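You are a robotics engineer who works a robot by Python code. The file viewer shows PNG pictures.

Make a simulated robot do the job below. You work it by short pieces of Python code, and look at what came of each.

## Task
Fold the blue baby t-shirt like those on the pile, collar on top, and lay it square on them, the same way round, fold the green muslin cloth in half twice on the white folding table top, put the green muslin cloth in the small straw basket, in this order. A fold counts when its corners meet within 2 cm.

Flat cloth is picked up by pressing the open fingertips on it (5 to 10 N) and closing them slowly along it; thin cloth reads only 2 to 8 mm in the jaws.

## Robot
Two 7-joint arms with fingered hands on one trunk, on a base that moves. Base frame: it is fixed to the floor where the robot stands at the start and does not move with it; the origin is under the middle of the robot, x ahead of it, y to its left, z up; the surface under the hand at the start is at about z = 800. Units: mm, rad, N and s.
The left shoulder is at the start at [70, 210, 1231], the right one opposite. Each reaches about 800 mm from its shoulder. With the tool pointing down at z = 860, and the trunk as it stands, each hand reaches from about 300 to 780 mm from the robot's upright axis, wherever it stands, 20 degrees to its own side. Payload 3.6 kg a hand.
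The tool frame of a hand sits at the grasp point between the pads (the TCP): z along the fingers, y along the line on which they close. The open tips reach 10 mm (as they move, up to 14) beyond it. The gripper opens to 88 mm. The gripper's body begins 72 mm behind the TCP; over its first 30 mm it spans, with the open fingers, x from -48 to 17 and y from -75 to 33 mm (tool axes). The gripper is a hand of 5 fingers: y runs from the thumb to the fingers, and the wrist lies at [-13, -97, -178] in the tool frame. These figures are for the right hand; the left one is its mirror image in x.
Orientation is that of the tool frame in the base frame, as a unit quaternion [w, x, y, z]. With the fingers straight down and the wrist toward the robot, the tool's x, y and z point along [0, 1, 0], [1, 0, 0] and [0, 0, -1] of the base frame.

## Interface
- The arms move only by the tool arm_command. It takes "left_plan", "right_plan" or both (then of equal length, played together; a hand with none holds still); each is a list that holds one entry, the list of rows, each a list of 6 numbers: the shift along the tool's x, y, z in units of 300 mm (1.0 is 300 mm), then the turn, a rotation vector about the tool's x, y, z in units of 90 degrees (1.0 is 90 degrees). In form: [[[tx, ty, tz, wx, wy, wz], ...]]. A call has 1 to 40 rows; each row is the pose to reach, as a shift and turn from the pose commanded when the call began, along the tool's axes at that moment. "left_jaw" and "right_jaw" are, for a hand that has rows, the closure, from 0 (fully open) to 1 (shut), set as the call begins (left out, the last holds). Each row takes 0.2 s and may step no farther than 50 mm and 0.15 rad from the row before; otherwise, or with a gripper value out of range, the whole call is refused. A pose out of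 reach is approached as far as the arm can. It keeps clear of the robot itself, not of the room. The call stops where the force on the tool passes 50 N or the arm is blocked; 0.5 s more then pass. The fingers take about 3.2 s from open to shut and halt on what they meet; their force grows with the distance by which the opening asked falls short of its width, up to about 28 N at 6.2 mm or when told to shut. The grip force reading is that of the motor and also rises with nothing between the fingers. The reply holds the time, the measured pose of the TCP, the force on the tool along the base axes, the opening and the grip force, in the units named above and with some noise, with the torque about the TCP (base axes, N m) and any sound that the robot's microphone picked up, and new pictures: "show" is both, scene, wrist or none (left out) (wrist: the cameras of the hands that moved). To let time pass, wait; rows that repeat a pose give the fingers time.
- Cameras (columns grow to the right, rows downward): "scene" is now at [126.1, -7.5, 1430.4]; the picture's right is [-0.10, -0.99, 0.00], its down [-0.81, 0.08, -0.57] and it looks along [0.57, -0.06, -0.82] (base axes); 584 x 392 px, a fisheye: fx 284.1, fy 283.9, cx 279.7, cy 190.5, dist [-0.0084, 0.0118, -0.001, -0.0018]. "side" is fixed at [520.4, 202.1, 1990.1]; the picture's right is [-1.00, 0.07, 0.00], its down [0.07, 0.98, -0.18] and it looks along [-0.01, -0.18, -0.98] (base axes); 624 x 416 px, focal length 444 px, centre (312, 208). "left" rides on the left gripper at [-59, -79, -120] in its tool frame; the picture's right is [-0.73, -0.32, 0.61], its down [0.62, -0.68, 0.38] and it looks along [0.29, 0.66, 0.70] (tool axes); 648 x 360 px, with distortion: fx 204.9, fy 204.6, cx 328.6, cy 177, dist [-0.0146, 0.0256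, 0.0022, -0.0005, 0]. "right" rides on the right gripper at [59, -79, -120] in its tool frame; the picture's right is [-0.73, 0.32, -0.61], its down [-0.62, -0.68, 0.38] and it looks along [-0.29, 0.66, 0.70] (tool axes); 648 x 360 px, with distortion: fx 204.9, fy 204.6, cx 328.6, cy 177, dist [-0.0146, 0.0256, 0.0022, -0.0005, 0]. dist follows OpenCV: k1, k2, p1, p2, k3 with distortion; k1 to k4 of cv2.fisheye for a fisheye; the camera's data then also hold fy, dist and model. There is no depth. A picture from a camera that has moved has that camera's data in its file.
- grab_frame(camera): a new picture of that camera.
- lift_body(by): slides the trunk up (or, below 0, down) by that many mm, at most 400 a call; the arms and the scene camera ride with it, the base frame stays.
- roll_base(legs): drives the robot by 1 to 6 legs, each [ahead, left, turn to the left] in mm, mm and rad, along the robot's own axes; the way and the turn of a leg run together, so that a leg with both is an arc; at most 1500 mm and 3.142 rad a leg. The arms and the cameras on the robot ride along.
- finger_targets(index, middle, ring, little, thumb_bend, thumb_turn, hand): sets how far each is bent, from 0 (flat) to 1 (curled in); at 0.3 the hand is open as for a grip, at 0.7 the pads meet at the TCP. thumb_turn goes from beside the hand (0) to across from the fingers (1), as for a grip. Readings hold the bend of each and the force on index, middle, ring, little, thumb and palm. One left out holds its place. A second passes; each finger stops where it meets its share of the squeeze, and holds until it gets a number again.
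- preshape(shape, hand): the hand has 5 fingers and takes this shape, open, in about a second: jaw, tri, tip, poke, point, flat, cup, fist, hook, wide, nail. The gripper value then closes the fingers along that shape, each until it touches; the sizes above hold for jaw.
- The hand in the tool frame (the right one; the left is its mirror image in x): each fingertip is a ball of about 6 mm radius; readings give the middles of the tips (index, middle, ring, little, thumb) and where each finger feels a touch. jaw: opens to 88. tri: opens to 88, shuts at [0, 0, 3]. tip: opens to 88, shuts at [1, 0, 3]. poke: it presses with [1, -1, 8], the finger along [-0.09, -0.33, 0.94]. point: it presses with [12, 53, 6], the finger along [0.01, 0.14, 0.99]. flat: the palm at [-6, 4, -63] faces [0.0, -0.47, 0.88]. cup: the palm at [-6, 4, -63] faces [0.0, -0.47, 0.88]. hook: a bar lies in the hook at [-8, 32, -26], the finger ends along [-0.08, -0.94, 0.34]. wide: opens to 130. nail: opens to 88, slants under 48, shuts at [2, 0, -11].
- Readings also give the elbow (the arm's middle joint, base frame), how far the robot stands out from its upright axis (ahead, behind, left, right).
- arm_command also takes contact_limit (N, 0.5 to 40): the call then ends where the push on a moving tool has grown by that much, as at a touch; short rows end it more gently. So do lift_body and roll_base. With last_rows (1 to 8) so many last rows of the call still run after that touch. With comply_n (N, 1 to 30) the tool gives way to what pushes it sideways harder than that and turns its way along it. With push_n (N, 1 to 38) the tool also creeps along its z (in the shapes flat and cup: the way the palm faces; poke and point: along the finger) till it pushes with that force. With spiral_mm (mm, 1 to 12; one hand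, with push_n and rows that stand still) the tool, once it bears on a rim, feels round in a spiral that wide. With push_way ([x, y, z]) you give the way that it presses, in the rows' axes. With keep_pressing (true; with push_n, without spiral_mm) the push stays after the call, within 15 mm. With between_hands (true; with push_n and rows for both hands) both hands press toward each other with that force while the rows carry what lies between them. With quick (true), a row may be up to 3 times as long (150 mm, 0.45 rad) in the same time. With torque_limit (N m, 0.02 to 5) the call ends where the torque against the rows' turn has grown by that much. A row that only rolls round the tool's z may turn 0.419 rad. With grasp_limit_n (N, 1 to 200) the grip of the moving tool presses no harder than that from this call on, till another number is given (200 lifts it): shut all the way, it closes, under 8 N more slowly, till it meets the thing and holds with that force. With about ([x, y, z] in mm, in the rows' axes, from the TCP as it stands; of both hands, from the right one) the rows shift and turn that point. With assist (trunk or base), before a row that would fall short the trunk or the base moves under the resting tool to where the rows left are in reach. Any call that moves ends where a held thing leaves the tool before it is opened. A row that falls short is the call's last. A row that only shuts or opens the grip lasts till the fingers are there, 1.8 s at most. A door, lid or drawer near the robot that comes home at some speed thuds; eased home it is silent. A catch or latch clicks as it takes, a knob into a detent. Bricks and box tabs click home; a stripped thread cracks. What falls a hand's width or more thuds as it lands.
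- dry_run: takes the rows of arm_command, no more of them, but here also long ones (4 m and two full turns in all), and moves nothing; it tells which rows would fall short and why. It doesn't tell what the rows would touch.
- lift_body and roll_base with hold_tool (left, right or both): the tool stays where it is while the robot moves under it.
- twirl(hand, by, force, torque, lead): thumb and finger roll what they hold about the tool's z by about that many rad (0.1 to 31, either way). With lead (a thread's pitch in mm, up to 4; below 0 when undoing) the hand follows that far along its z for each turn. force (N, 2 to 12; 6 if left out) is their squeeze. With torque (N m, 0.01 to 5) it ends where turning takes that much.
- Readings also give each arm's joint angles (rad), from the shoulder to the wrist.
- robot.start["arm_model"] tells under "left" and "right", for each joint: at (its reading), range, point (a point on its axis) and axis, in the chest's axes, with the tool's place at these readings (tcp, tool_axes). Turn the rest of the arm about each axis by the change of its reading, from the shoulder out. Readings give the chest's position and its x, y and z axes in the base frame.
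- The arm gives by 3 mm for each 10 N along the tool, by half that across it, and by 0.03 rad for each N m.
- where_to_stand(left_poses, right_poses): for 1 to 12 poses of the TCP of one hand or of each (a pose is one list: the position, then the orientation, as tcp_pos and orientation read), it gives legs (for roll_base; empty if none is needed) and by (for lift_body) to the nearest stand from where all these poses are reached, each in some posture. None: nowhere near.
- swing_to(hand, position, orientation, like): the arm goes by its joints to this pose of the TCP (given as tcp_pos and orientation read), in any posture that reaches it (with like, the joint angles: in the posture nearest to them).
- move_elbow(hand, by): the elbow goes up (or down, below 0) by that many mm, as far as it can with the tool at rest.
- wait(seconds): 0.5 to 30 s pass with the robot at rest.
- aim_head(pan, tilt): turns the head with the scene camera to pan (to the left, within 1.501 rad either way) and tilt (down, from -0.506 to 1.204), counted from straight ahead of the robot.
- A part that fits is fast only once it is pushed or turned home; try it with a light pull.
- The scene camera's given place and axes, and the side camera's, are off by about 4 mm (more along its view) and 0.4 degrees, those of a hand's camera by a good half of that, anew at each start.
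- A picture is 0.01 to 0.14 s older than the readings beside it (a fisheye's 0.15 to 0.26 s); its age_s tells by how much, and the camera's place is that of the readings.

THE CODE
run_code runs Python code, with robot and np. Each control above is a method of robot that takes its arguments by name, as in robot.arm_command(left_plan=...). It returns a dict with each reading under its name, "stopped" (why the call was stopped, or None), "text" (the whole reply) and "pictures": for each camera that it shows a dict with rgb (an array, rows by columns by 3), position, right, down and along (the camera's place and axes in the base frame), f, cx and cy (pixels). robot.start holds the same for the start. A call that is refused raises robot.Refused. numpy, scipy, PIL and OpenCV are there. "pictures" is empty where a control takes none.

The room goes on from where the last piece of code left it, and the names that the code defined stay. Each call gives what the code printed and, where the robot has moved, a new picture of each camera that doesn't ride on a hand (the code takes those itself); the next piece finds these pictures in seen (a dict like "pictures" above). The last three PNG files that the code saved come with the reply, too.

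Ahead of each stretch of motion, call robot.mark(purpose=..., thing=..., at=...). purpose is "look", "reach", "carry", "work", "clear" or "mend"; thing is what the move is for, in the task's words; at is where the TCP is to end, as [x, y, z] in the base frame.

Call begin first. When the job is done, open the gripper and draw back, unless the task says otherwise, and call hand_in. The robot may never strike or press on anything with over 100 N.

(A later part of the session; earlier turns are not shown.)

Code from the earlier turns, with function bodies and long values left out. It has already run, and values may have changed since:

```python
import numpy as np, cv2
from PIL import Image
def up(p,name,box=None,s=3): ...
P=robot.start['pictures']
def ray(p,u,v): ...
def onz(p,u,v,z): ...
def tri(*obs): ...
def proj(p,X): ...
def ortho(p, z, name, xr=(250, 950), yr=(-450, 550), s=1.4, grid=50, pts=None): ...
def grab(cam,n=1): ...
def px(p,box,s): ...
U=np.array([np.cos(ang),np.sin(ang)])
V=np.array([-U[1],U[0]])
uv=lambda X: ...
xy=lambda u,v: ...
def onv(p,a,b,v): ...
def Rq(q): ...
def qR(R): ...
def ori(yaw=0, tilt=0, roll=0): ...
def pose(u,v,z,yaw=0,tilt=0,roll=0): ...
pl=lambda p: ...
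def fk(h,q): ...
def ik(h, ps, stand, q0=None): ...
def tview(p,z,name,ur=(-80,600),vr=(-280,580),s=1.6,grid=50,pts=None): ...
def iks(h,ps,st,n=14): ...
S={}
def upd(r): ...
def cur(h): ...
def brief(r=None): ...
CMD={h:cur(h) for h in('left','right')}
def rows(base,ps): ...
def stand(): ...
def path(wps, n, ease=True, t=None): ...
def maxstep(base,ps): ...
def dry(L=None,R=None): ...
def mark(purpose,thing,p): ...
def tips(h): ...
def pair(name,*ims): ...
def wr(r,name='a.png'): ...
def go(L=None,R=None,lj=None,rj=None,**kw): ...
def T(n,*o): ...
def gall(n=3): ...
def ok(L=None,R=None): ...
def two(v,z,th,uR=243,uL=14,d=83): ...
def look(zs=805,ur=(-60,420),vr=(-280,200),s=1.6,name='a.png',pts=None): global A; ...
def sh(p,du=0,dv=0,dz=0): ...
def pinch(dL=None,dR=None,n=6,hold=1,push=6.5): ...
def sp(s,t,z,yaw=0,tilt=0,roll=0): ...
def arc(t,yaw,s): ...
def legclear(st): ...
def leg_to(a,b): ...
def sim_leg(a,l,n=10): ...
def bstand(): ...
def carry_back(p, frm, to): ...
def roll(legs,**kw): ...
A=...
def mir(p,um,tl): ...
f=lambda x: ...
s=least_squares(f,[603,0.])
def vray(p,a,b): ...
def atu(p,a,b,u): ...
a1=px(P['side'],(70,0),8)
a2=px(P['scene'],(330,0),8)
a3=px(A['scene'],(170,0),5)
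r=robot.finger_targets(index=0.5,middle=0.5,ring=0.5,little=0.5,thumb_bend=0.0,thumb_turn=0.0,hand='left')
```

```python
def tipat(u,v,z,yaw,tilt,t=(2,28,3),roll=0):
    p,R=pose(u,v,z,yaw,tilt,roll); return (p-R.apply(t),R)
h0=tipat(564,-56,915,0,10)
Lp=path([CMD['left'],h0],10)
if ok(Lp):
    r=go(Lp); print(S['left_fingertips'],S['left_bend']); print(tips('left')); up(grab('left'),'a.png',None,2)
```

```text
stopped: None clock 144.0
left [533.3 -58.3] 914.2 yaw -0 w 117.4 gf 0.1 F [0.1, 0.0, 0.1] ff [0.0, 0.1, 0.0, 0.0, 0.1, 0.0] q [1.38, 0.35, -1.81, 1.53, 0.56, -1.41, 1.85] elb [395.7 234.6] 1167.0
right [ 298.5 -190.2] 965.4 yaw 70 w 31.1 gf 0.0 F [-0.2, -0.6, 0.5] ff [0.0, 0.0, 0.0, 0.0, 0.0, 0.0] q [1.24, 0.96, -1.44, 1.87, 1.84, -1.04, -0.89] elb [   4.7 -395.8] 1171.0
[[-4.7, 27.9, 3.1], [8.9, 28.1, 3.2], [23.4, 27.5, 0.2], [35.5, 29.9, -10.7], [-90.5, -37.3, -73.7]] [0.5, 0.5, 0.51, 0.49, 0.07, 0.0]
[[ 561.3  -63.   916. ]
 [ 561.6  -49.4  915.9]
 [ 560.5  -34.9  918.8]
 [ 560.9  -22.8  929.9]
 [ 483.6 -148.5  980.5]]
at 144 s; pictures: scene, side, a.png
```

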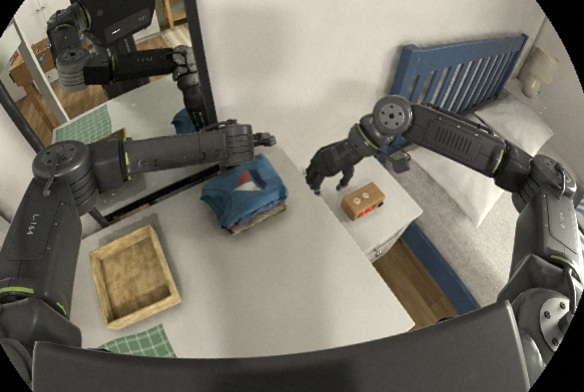

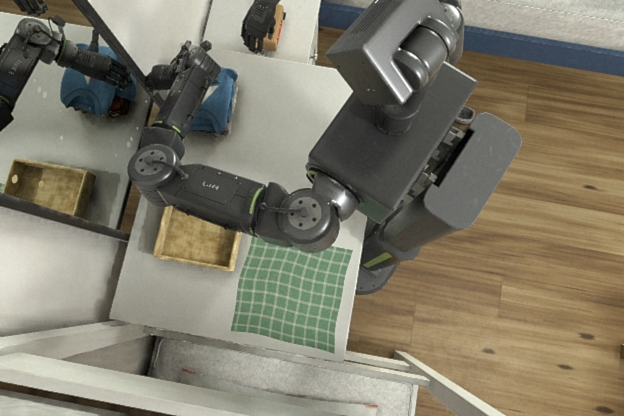

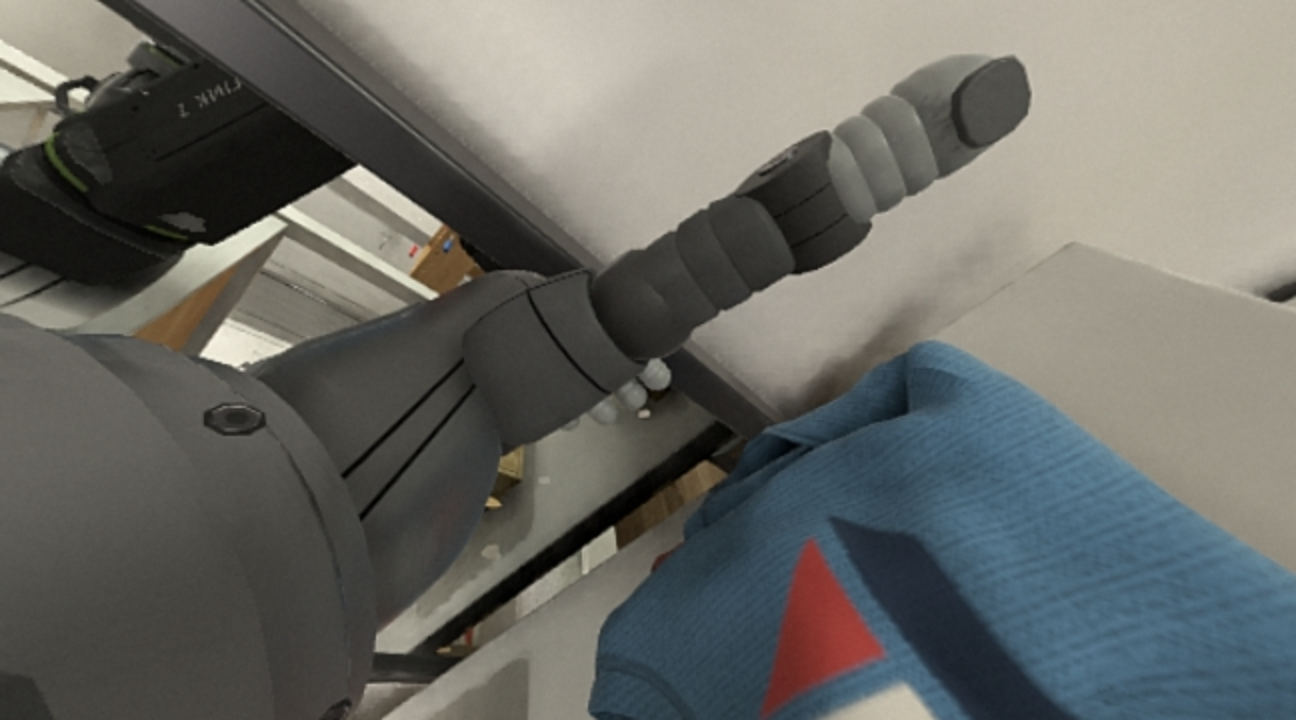

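```python
W=[(567,880),(567,845),(548,846),(541,857),(534,867),(518,869)]
Lw=[CMD['left']]+[tipat(u,-56,z,0,10) for u,z in W]
Lp=path(Lw,18,t=[0,25,55,76,90,103,120])
if ok(Lp):
    mark('mend','blue baby t-shirt',Lp[-1])
    r=go(Lp,contact_limit=6); print(tips('left')); A=gall(); up(A['left'],'a.png',None,2); up(A['side'],'b.png',(40,35,250,145),7)
```

```text
stopped: None clock 150.0
left [488.3 -57.7] 868.7 yaw -0 w 118.0 gf 0.1 F [0.8, 0.2, 0.0] ff [0.0, 0.0, 0.1, 0.0, 0.1, 0.0] q [1.48, 0.23, -2.13, 1.58, 0.65, -1.35, 2.16] elb [392.1 199.7] 1190.0
right [ 298.5 -190.4] 965.4 yaw 70 w 31.1 gf 0.1 F [0.2, -0.4, 0.5] ff [0.0, 0.0, 0.1, 0.1, 0.0, 0.0] q [1.24, 0.96, -1.44, 1.87, 1.84, -1.04, -0.89] elb [   4.7 -395.8] 1171.0
[[ 516.3  -62.5  870.5]
 [ 516.6  -48.9  870.4]
 [ 515.5  -34.3  873.3]
 [ 516.   -22.2  884.4]
 [ 437.8 -147.5  936.6]]
at 150 s; pictures: scene, side, a.png, b.png
```

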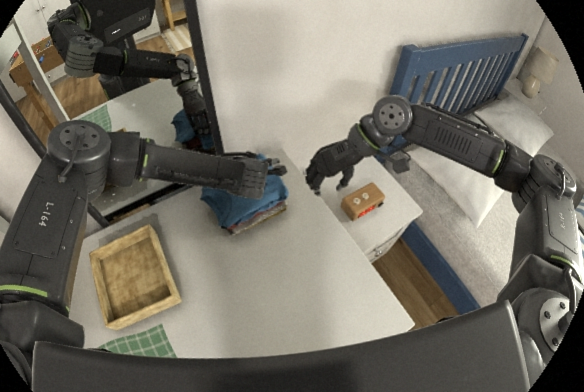

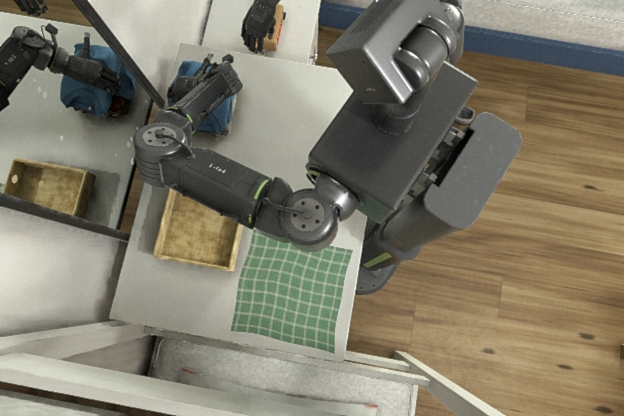

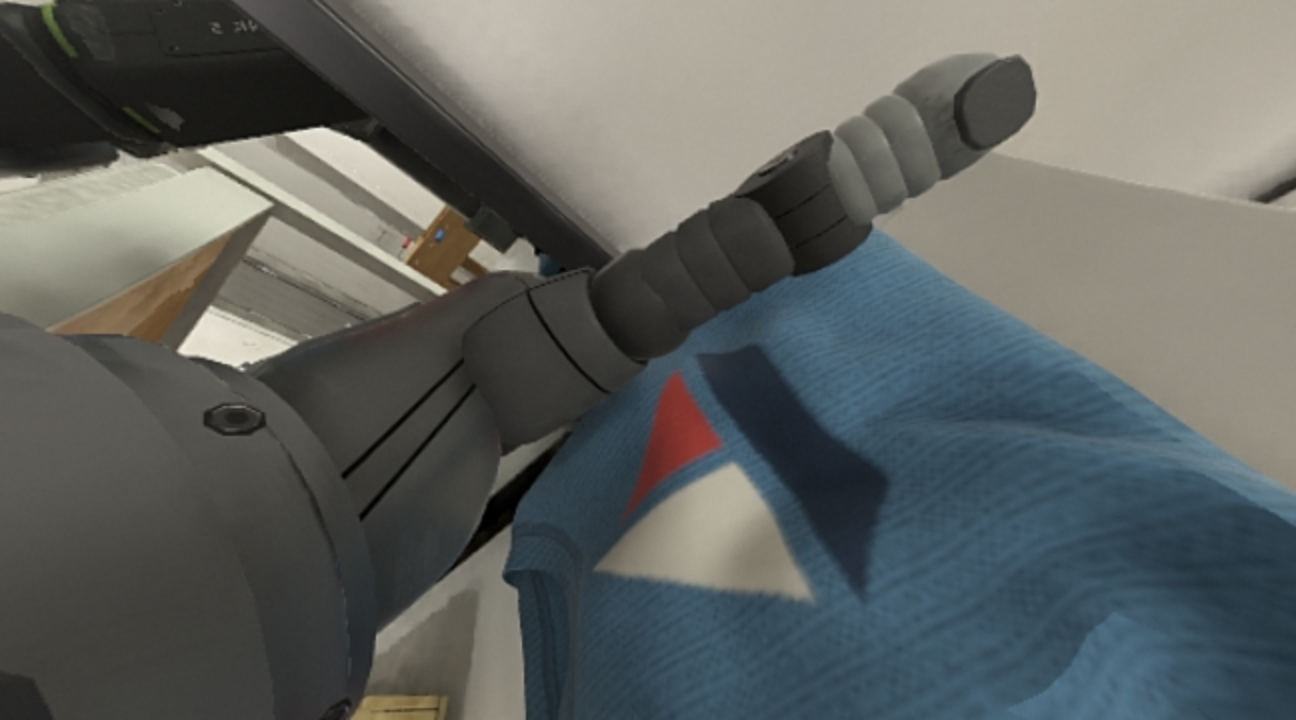

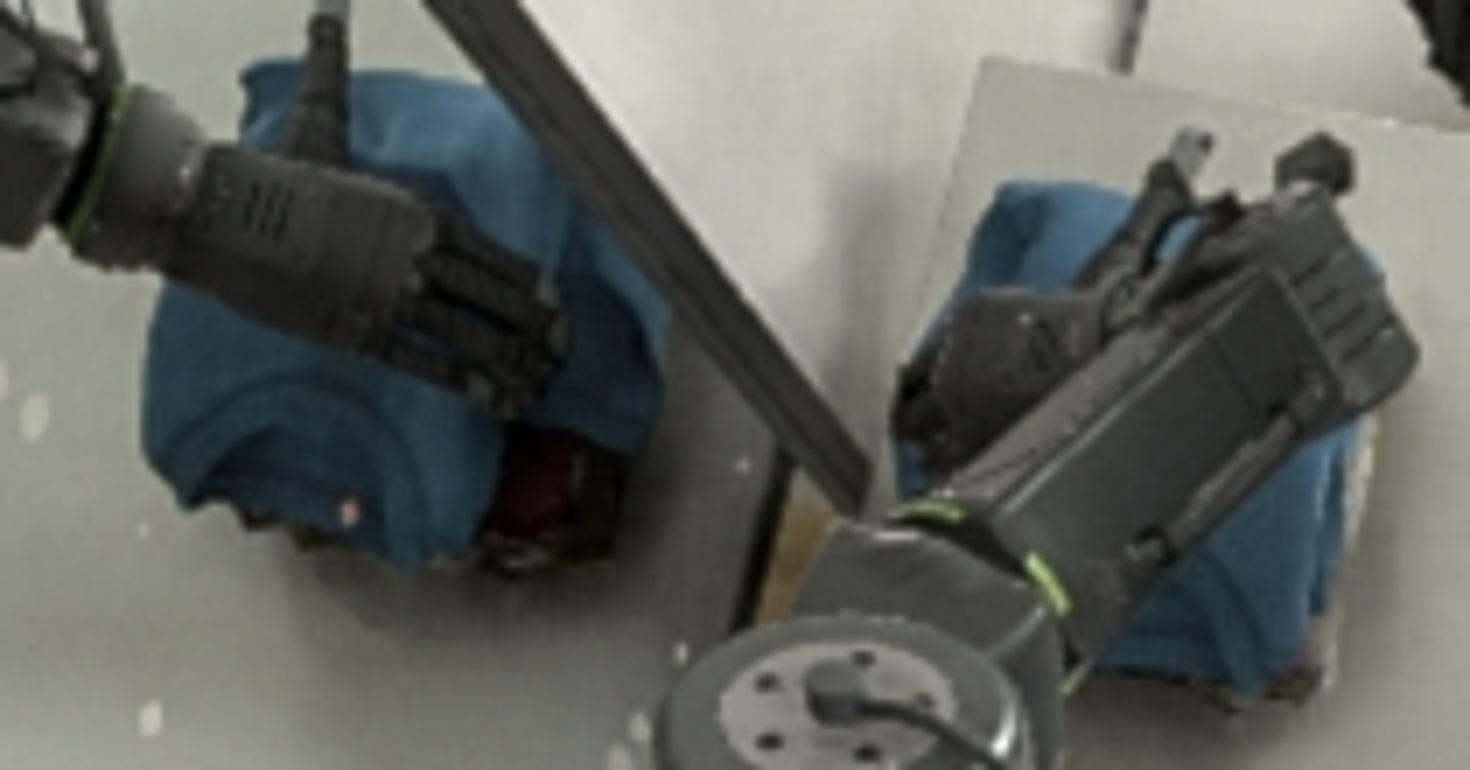

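```python
Lp=path([CMD['left'],tipat(531,-54,872,0,4),tipat(534,-52,866,0,2)],4)+[tipat(534,-52,z,0,2) for z in (862,858,855,852,849)]
if ok(Lp):
    r=go(Lp,contact_limit=3); print(tips('left')); A=gall(); up(A['side'],'b.png',(40,35,250,145),7)
```

```text
stopped: None clock 152.4
left [504.9 -54. ] 852.6 yaw -0 w 118.3 gf 0.1 F [0.6, -0.1, 0.6] ff [0.1, 0.1, 0.0, 0.1, 0.1, 0.1] q [1.45, 0.27, -2.08, 1.47, 0.76, -1.21, 2.01] elb [394.5 210.6] 1182.0
right [ 298.6 -190.2] 965.4 yaw 70 w 31.1 gf 0.0 F [-0.1, -0.5, 0.5] ff [0.0, 0.0, 0.0, 0.1, 0.1, 0.1] q [1.24, 0.96, -1.44, 1.87, 1.84, -1.04, -0.89] elb [   4.7 -395.8] 1171.0
[[ 532.9  -58.8  850.5]
 [ 534.1  -44.2  851.2]
 [ 533.6  -30.9  853.2]
 [ 534.6  -18.6  864.4]
 [ 463.9 -143.7  926.7]]
at 153 s; pictures: scene, side, b.png
```

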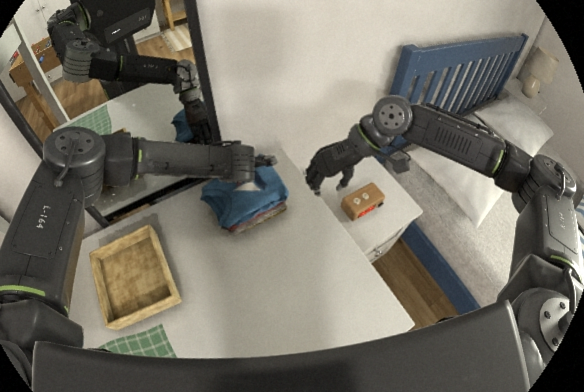

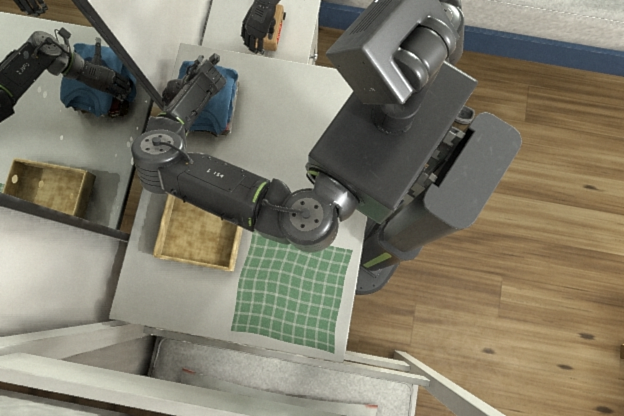

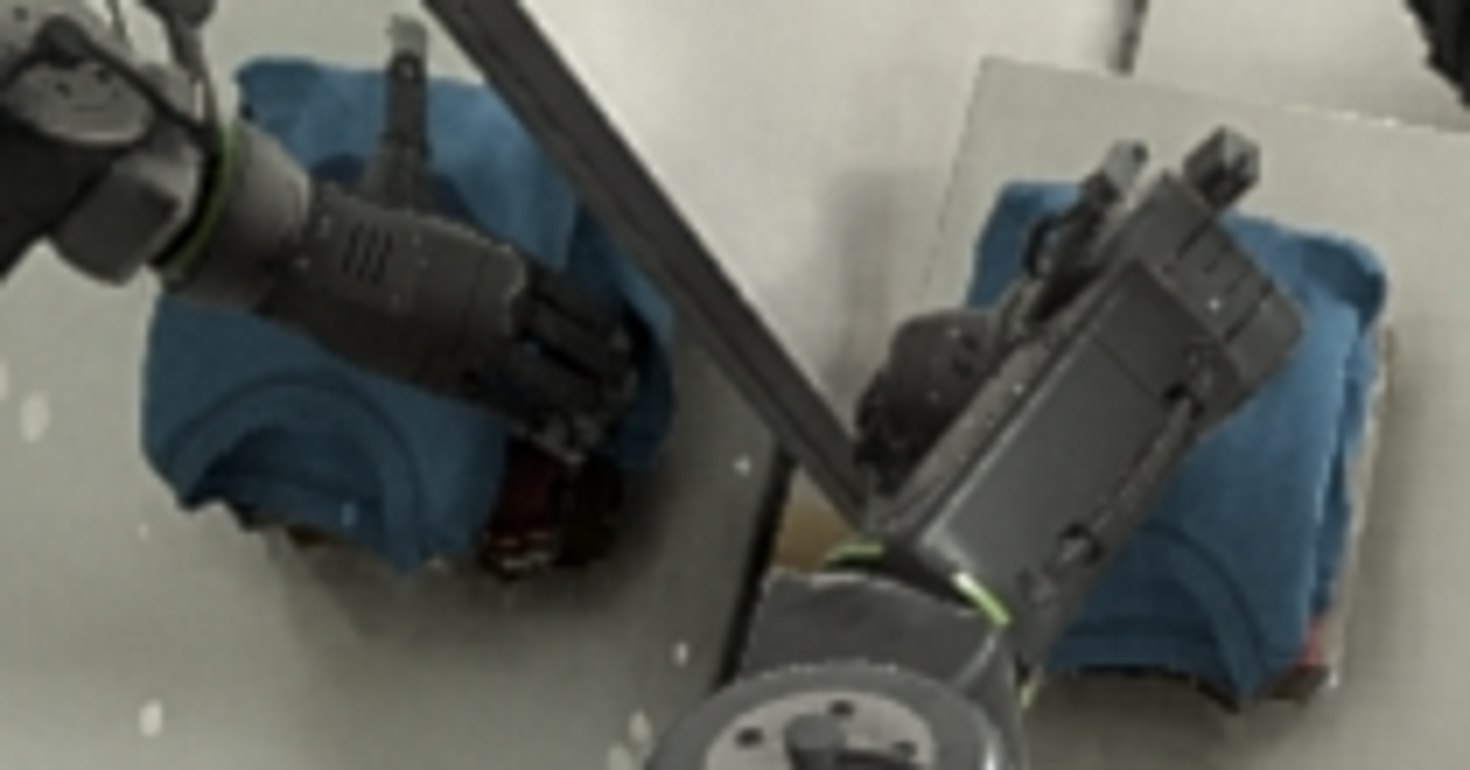

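```python
Lp=path([CMD['left'],tipat(524,-52,854,0,2),tipat(512,-52,859,0,2),tipat(502,-52,862,0,2)],8)
if ok(Lp):
    r=go(Lp,contact_limit=5); print(tips('left')); A=gall(); up(A['side'],'b.png',(40,35,250,145),7); up(A['scene'],'a.png',(170,90,310,250),6)
```

```text
stopped: None clock 154.7
left [472.5 -53.9] 865.5 yaw -0 w 118.4 gf 0.1 F [0.9, -0.1, -0.9] ff [0.0, 0.1, 0.0, 0.0, 0.0, 0.0] q [1.49, 0.27, -2.09, 1.61, 0.76, -1.3, 2.09] elb [395.5 210.9] 1192.0
right [ 298.5 -190.3] 965.4 yaw 70 w 31.1 gf 0.1 F [0.1, -0.7, 0.5] ff [0.0, 0.0, 0.1, 0.0, 0.1, 0.1] q [1.25, 0.96, -1.43, 1.87, 1.84, -1.04, -0.89] elb [   4.7 -395.8] 1170.0
[[ 500.5  -58.7  863.5]
 [ 501.4  -44.3  864. ]
 [ 500.1  -31.4  866.3]
 [ 502.2  -18.5  877.2]
 [ 431.5 -143.4  939.9]]
at 155 s; pictures: scene, side, b.png, a.png
```

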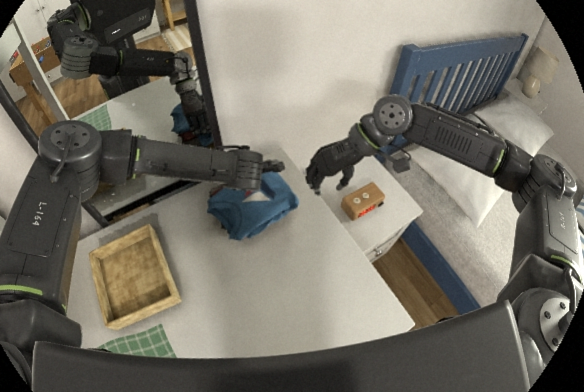

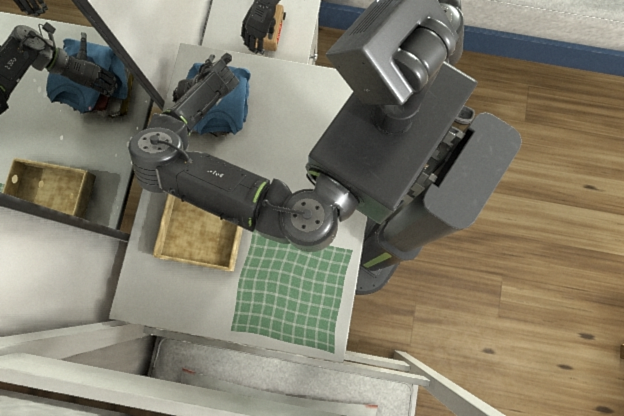

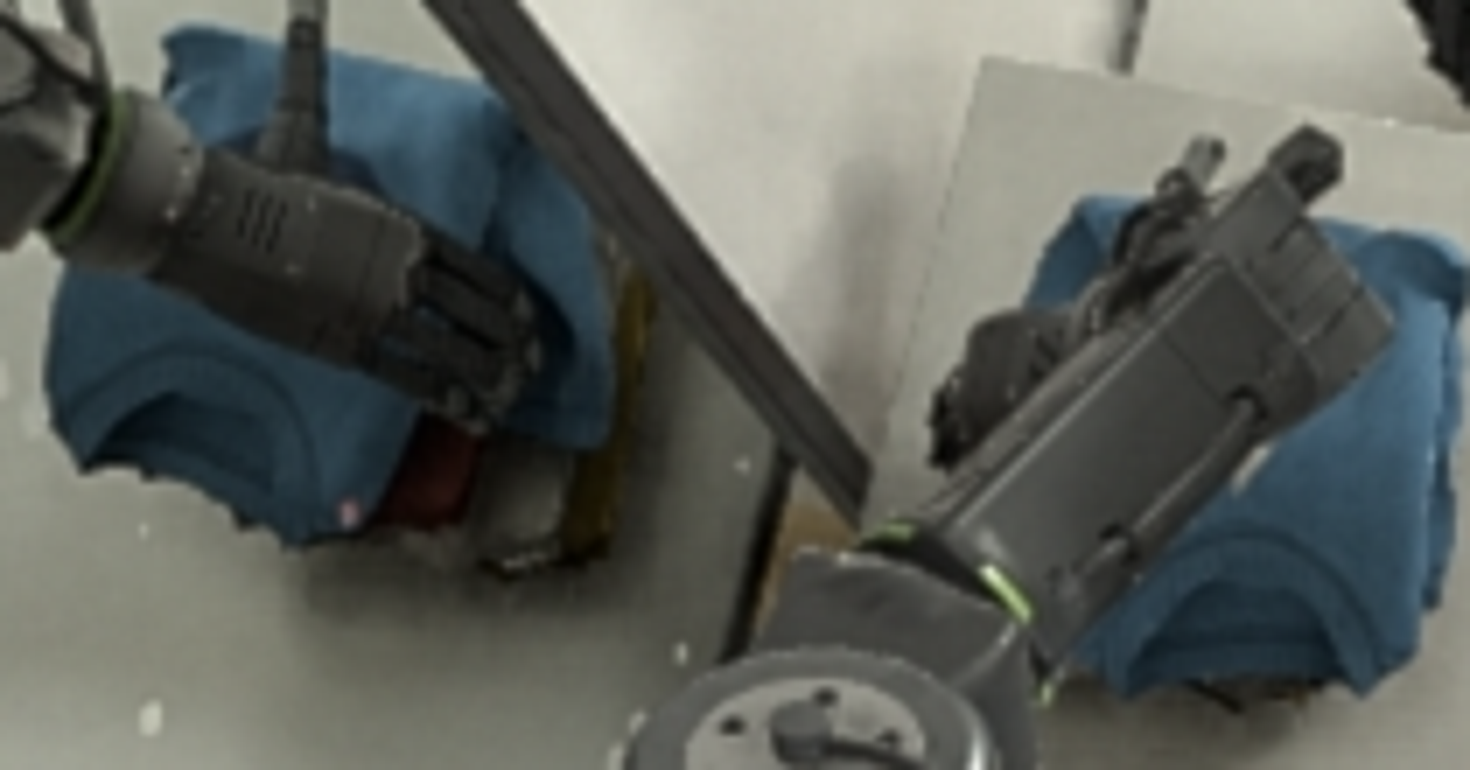

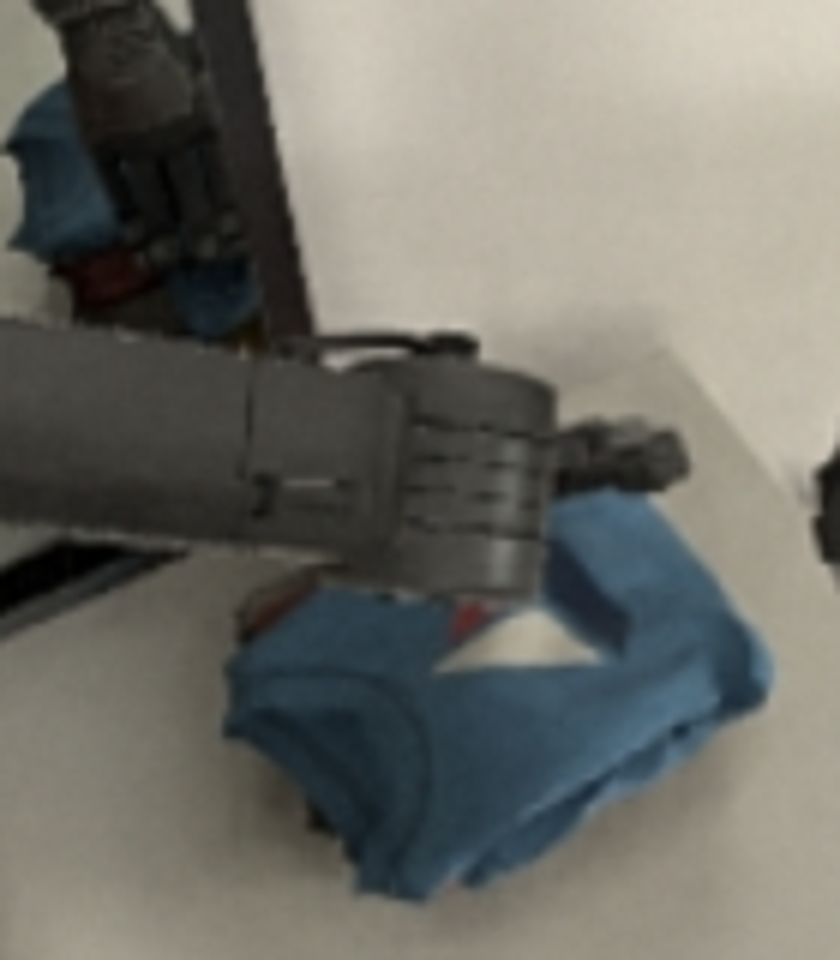

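```python
Lp=path([CMD['left'],tipat(516,-52,868,0,2),tipat(528,-50,895,0,2),tipat(520,-10,975,-25,0)],9)
if ok(Lp):
    r=go(Lp); A=gall(); up(A['side'],'b.png',(30,30,270,150),6); up(A['scene'],'a.png',(170,90,320,260),6); pair('c.png',A['left']['rgb'],A['right']['rgb'])
```

```text
stopped: None clock 157.2
left [491.9   0.3] 979.3 yaw -25 w 118.3 gf 0.0 F [0.0, -0.1, -0.3] ff [0.0, 0.0, 0.0, 0.1, 0.0, 0.1] q [1.79, 0.64, -2.08, 1.93, 0.88, -1.03, 1.57] elb [400.2 323.4] 1274.0
right [ 298.8 -190. ] 965.5 yaw 70 w 31.1 gf 0.0 F [0.2, -0.3, 0.7] ff [0.0, 0.0, 0.0, 0.0, 0.0, 0.0] q [1.25, 0.96, -1.44, 1.87, 1.84, -1.04, -0.89] elb [   4.7 -395.8] 1171.0
at 157 s; pictures: scene, side, b.png, a.png, c.png
```

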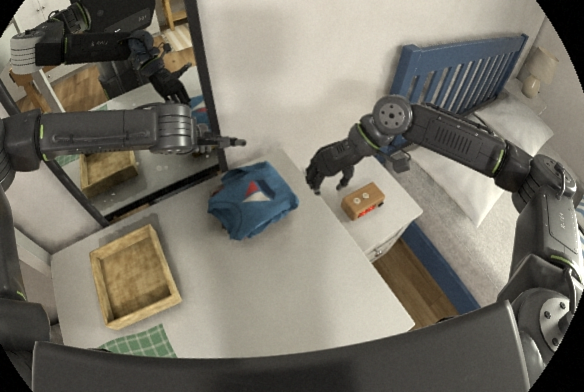

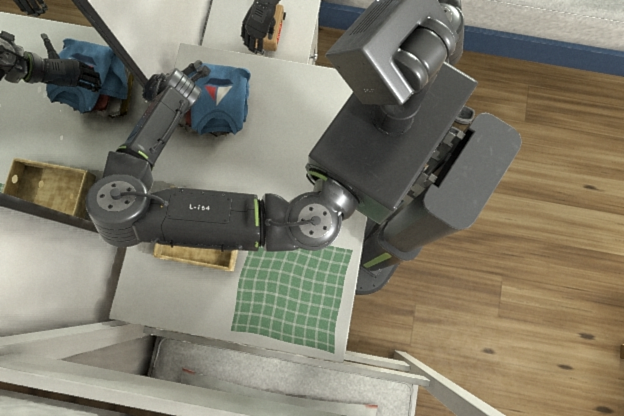

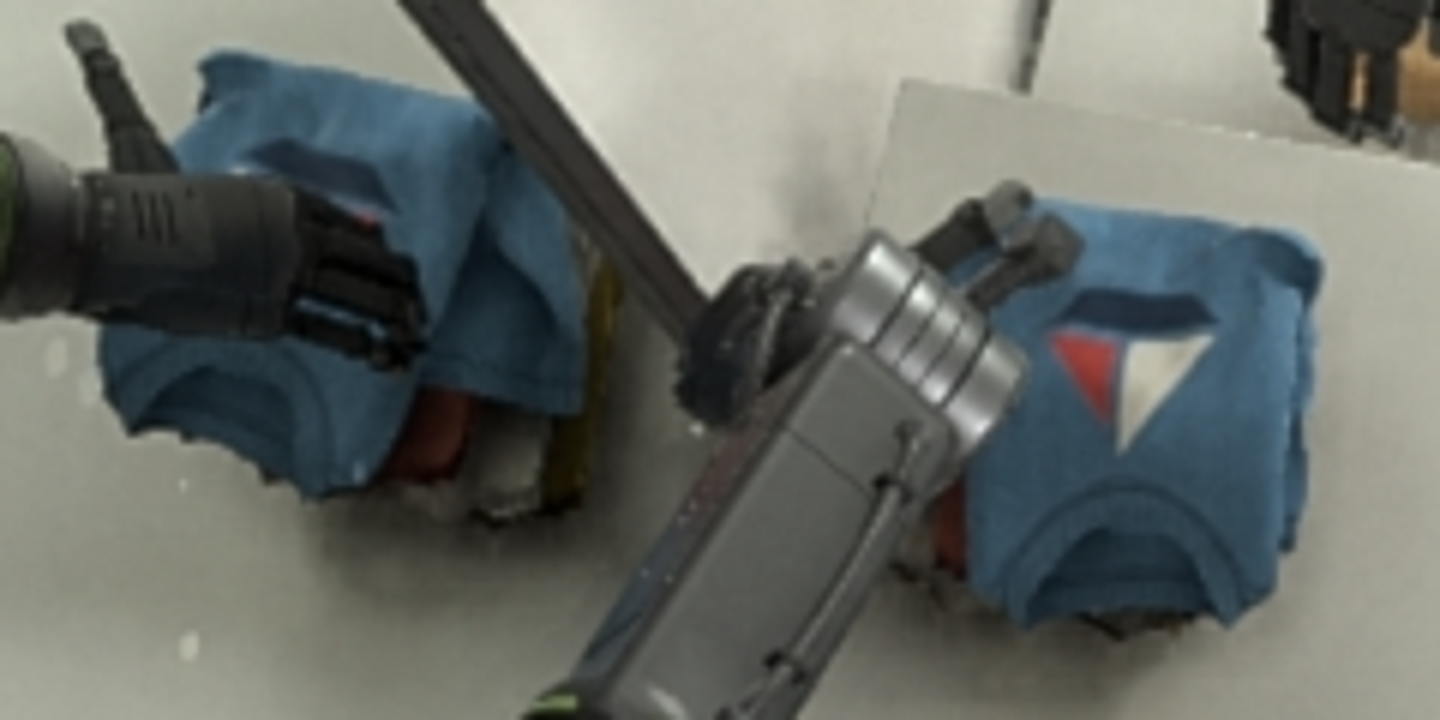

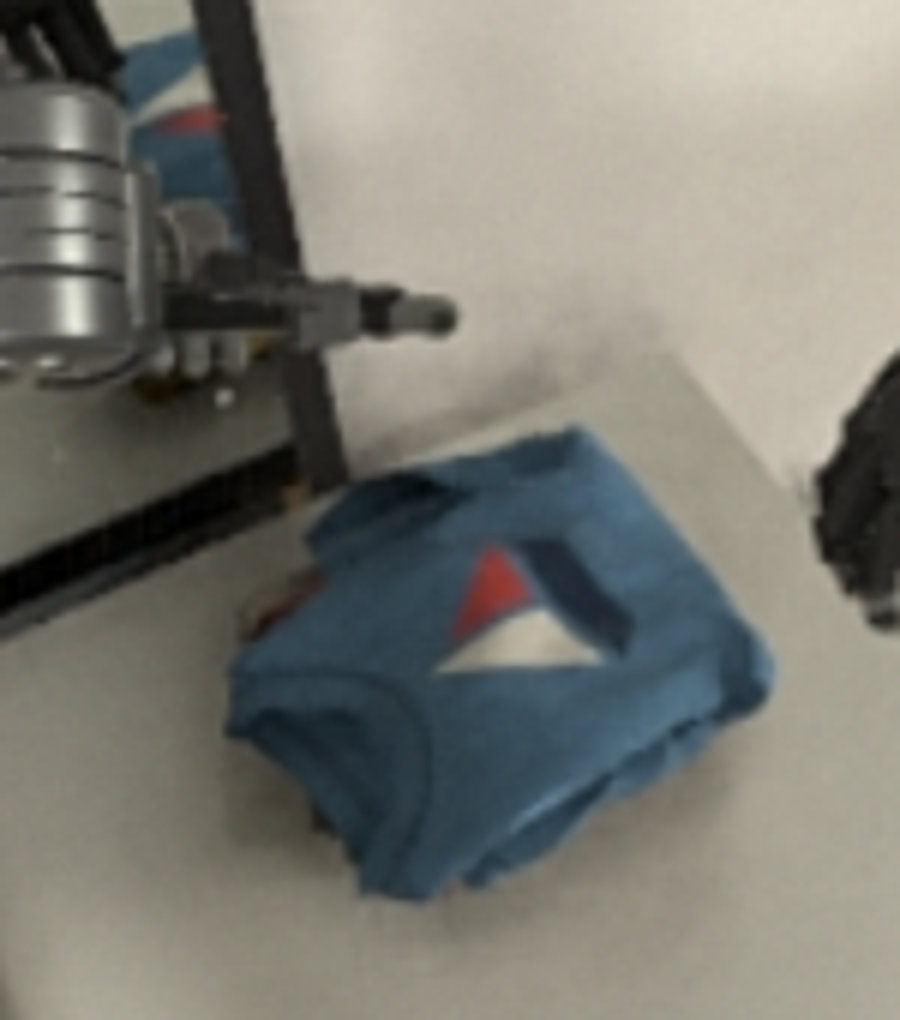

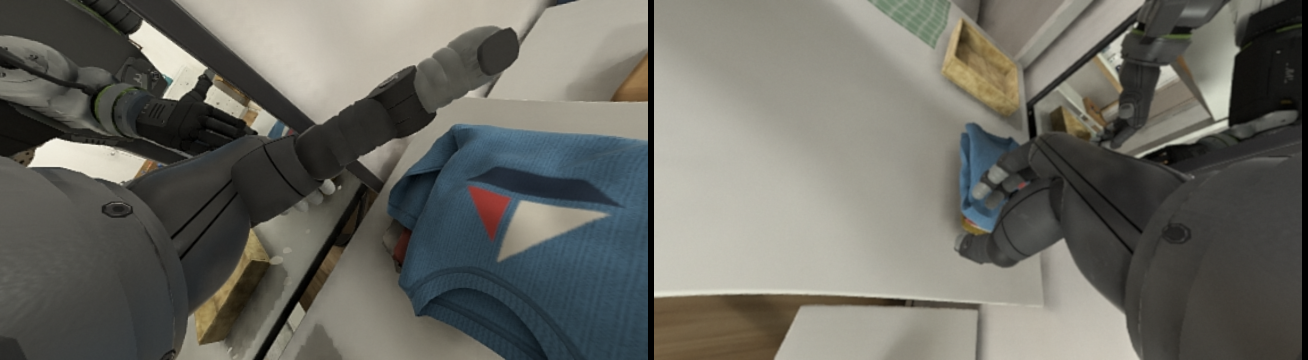

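```python
A=gall()
for k in A: print(k, A[k]['rgb'].shape, np.round(A[k]['position']))
```

```text
side (416, 624, 3) [ 520.  202. 1990.]
scene (392, 584, 3) [ 424. -122. 1430.]
right (360, 648, 3) [ 501. -453. 1085.]
left (360, 648, 3) [ 729. -279. 1100.]
at 157 s; pictures: none, as the robot has not moved
```

```python
A={k:grab(k,6) for k in ('scene','side','left','right')}
up(A['scene'],'a.png',s=2); 
pair('b.png',np.array(Image.fromarray(A['left']['rgb']).resize((1296,720),Image.BICUBIC)))
pair('c.png',np.array(Image.fromarray(A['right']['rgb']).resize((1296,720),Image.BICUBIC)))
```

```text
at 157 s; pictures: a.png, b.png, c.png
```

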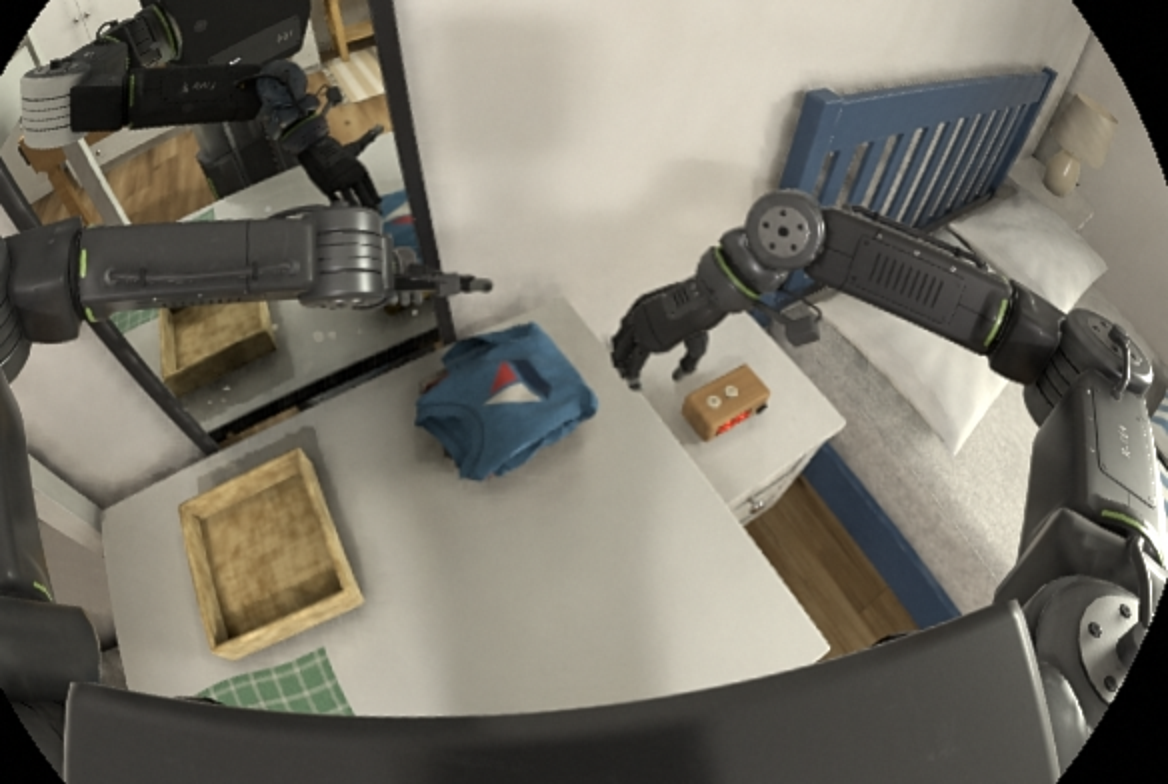

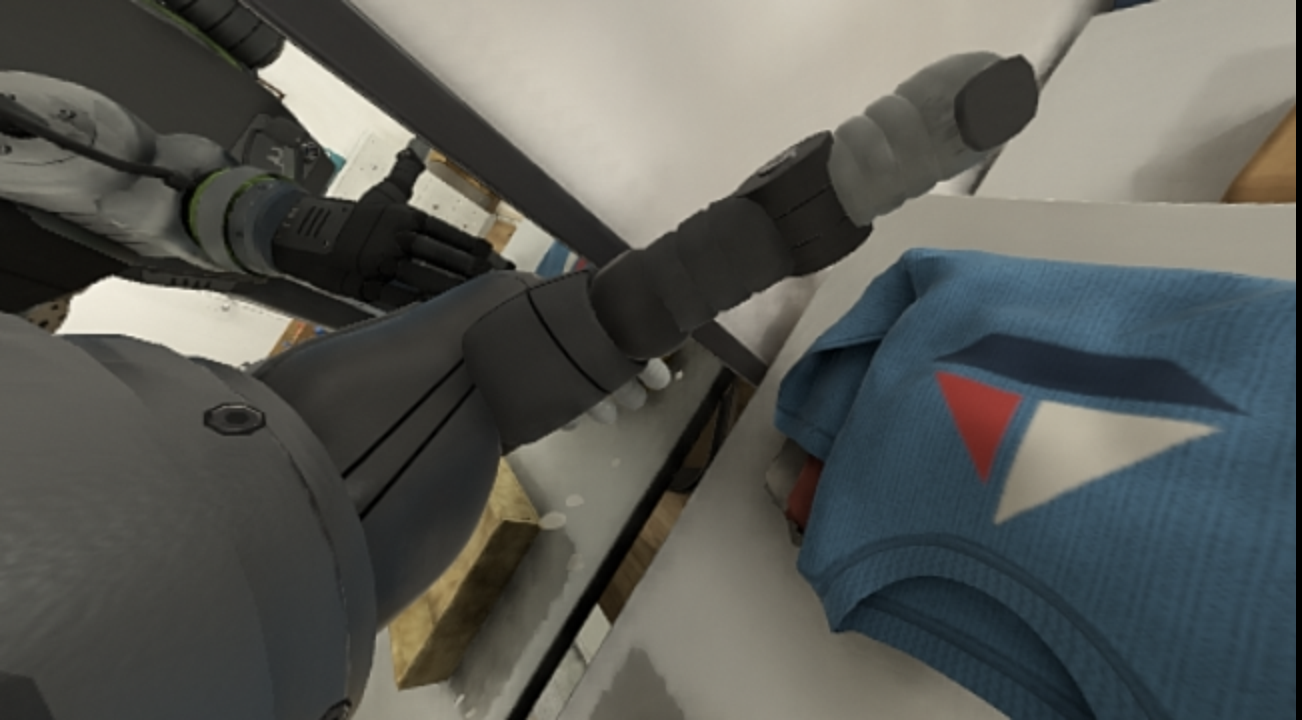

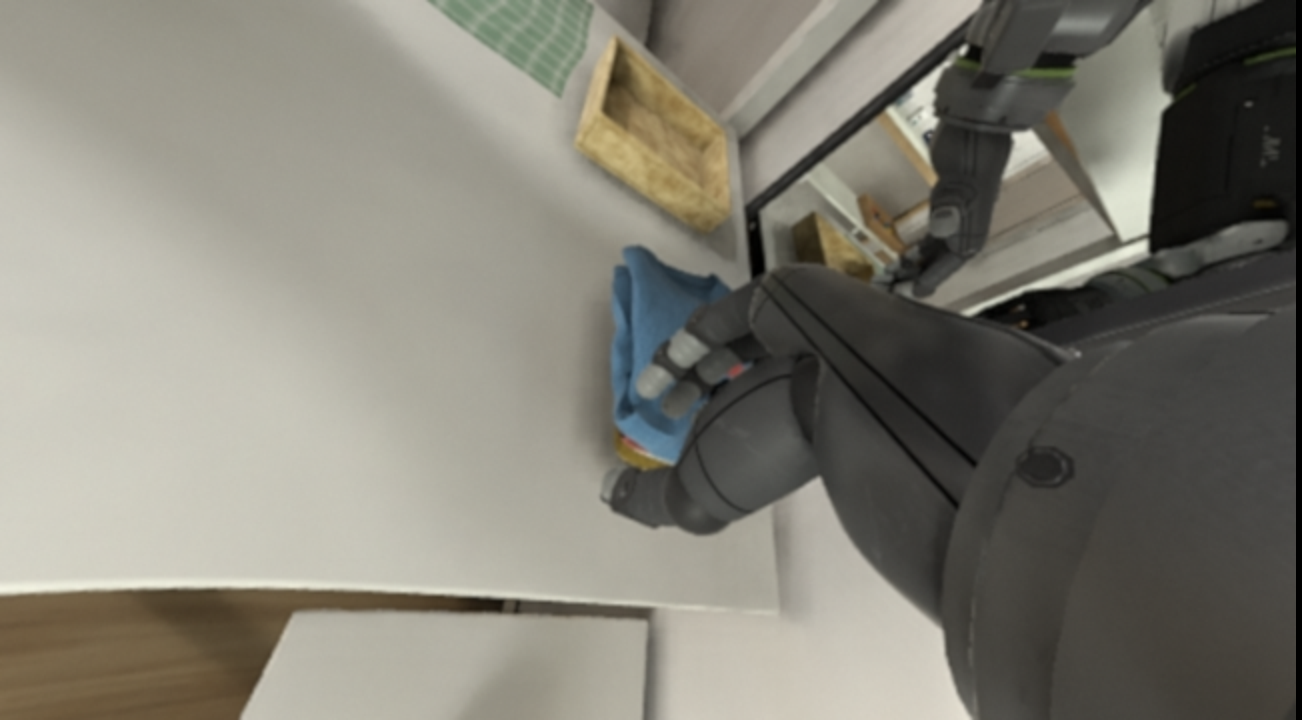

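```python
ur=(290,590); vr=(-200,90)
pair('a.png',tview(A['scene'],870,None,ur,vr,2.2),tview(A['side'],870,None,ur,vr,2.2))
pair('b.png',tview(A['left'],870,None,ur,vr,2.2),tview(A['right'],860,None,ur,vr,2.2))
pair('c.png',np.array(Image.fromarray(A['scene']['rgb']).crop((195,145,315,255)).resize((840,770),Image.BICUBIC)),np.array(Image.fromarray(A['right']['rgb']).crop((290,110,390,250)).resize((550,770),Image.BICUBIC)))
```

```text
at 157 s; pictures: a.png, b.png, c.png
```

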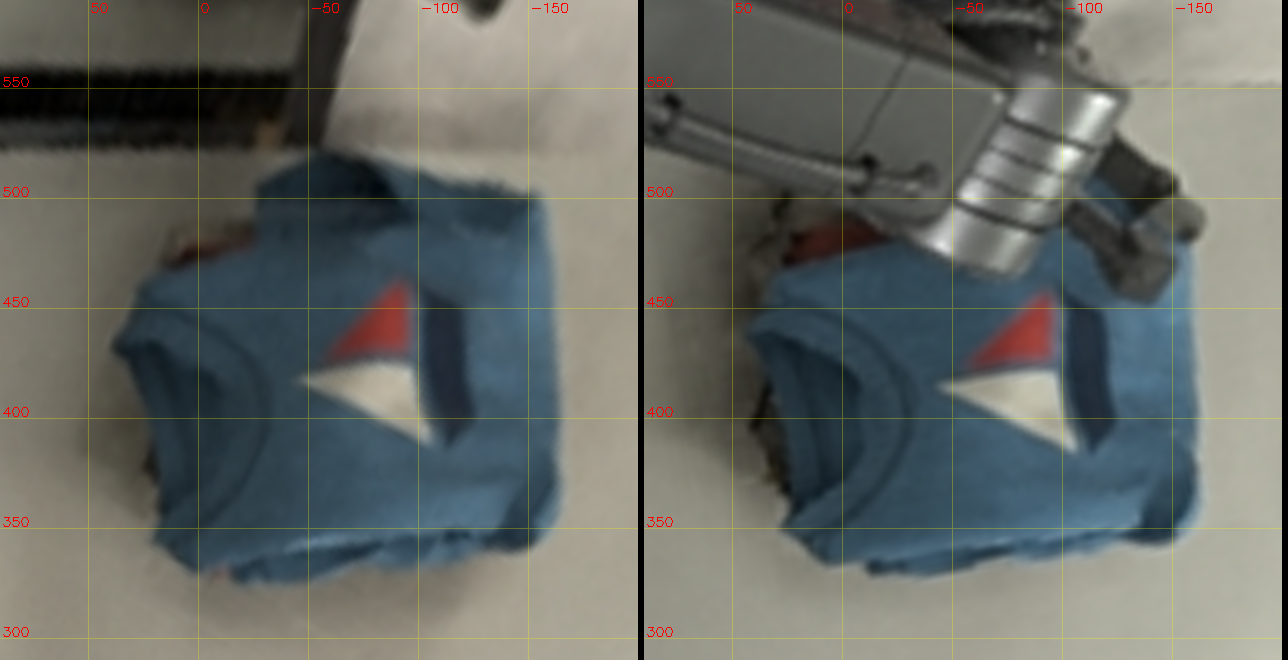

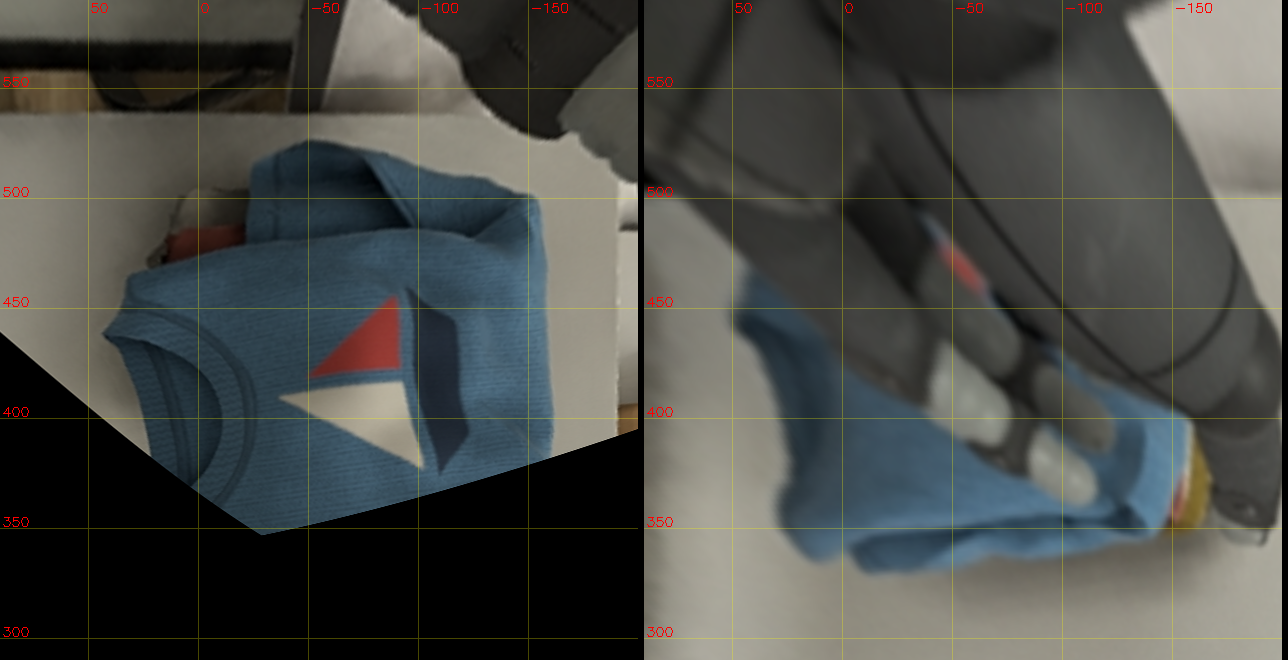

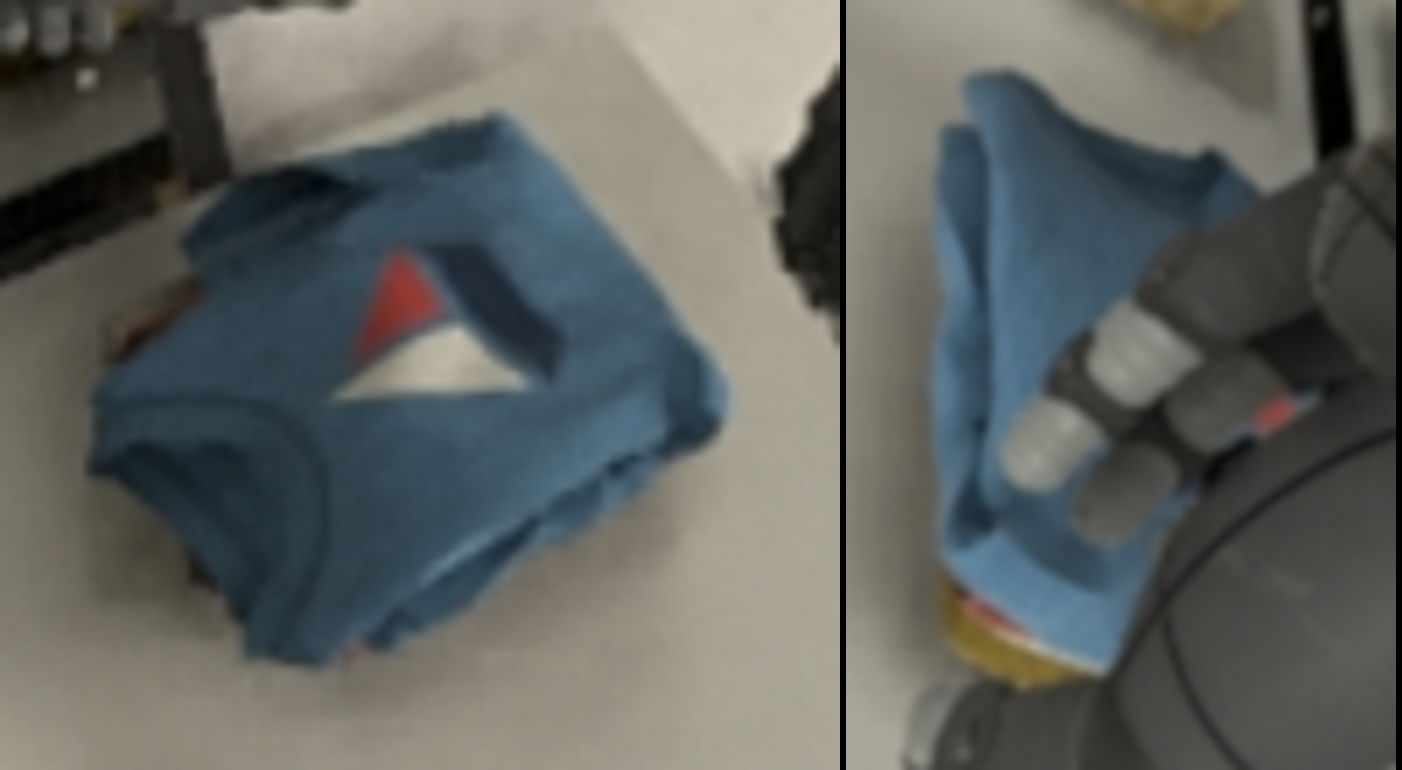

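```python
def enh(im,g=0.75,lo=0,hi=200):
    return (np.clip((im.astype(float)-lo)/(hi-lo),0,1)**g*255).astype(np.uint8)
def crop(p,box,s): 
    im=Image.fromarray(p['rgb']).crop(box); return np.array(im.resize((im.width*s,im.height*s),Image.BICUBIC))
A={k:grab(k,12) for k in ('scene','side','left','right')}
bL=(370,110,500,330); bS=(200,150,305,245)
pair('a.png',enh(crop(A['left'],bL,4)),enh(crop(A['scene'],bS,8)))
M=mir(A['side'],*s.x); Ms=mir(A['scene'],*s.x)
for nm,c in (('side',M),('scene',Ms),('left',mir(A['left'],*s.x))):
    print(nm,[np.round(proj(c,np.array([*xy(u,v),z]))) for u,v,z in((520,-25,860),(520,-100,860),(470,30,870))])
up(A['side'],'b.png',s=2)
```

```text
side [array([117.,  96.]), array([124.,  71.]), array([ 92., 110.])]
scene [array([197., 139.]), array([220., 129.]), array([175., 133.])]
left [array([313., 169.]), array([334., 134.]), array([281., 182.])]
at 157 s; pictures: a.png, b.png
```

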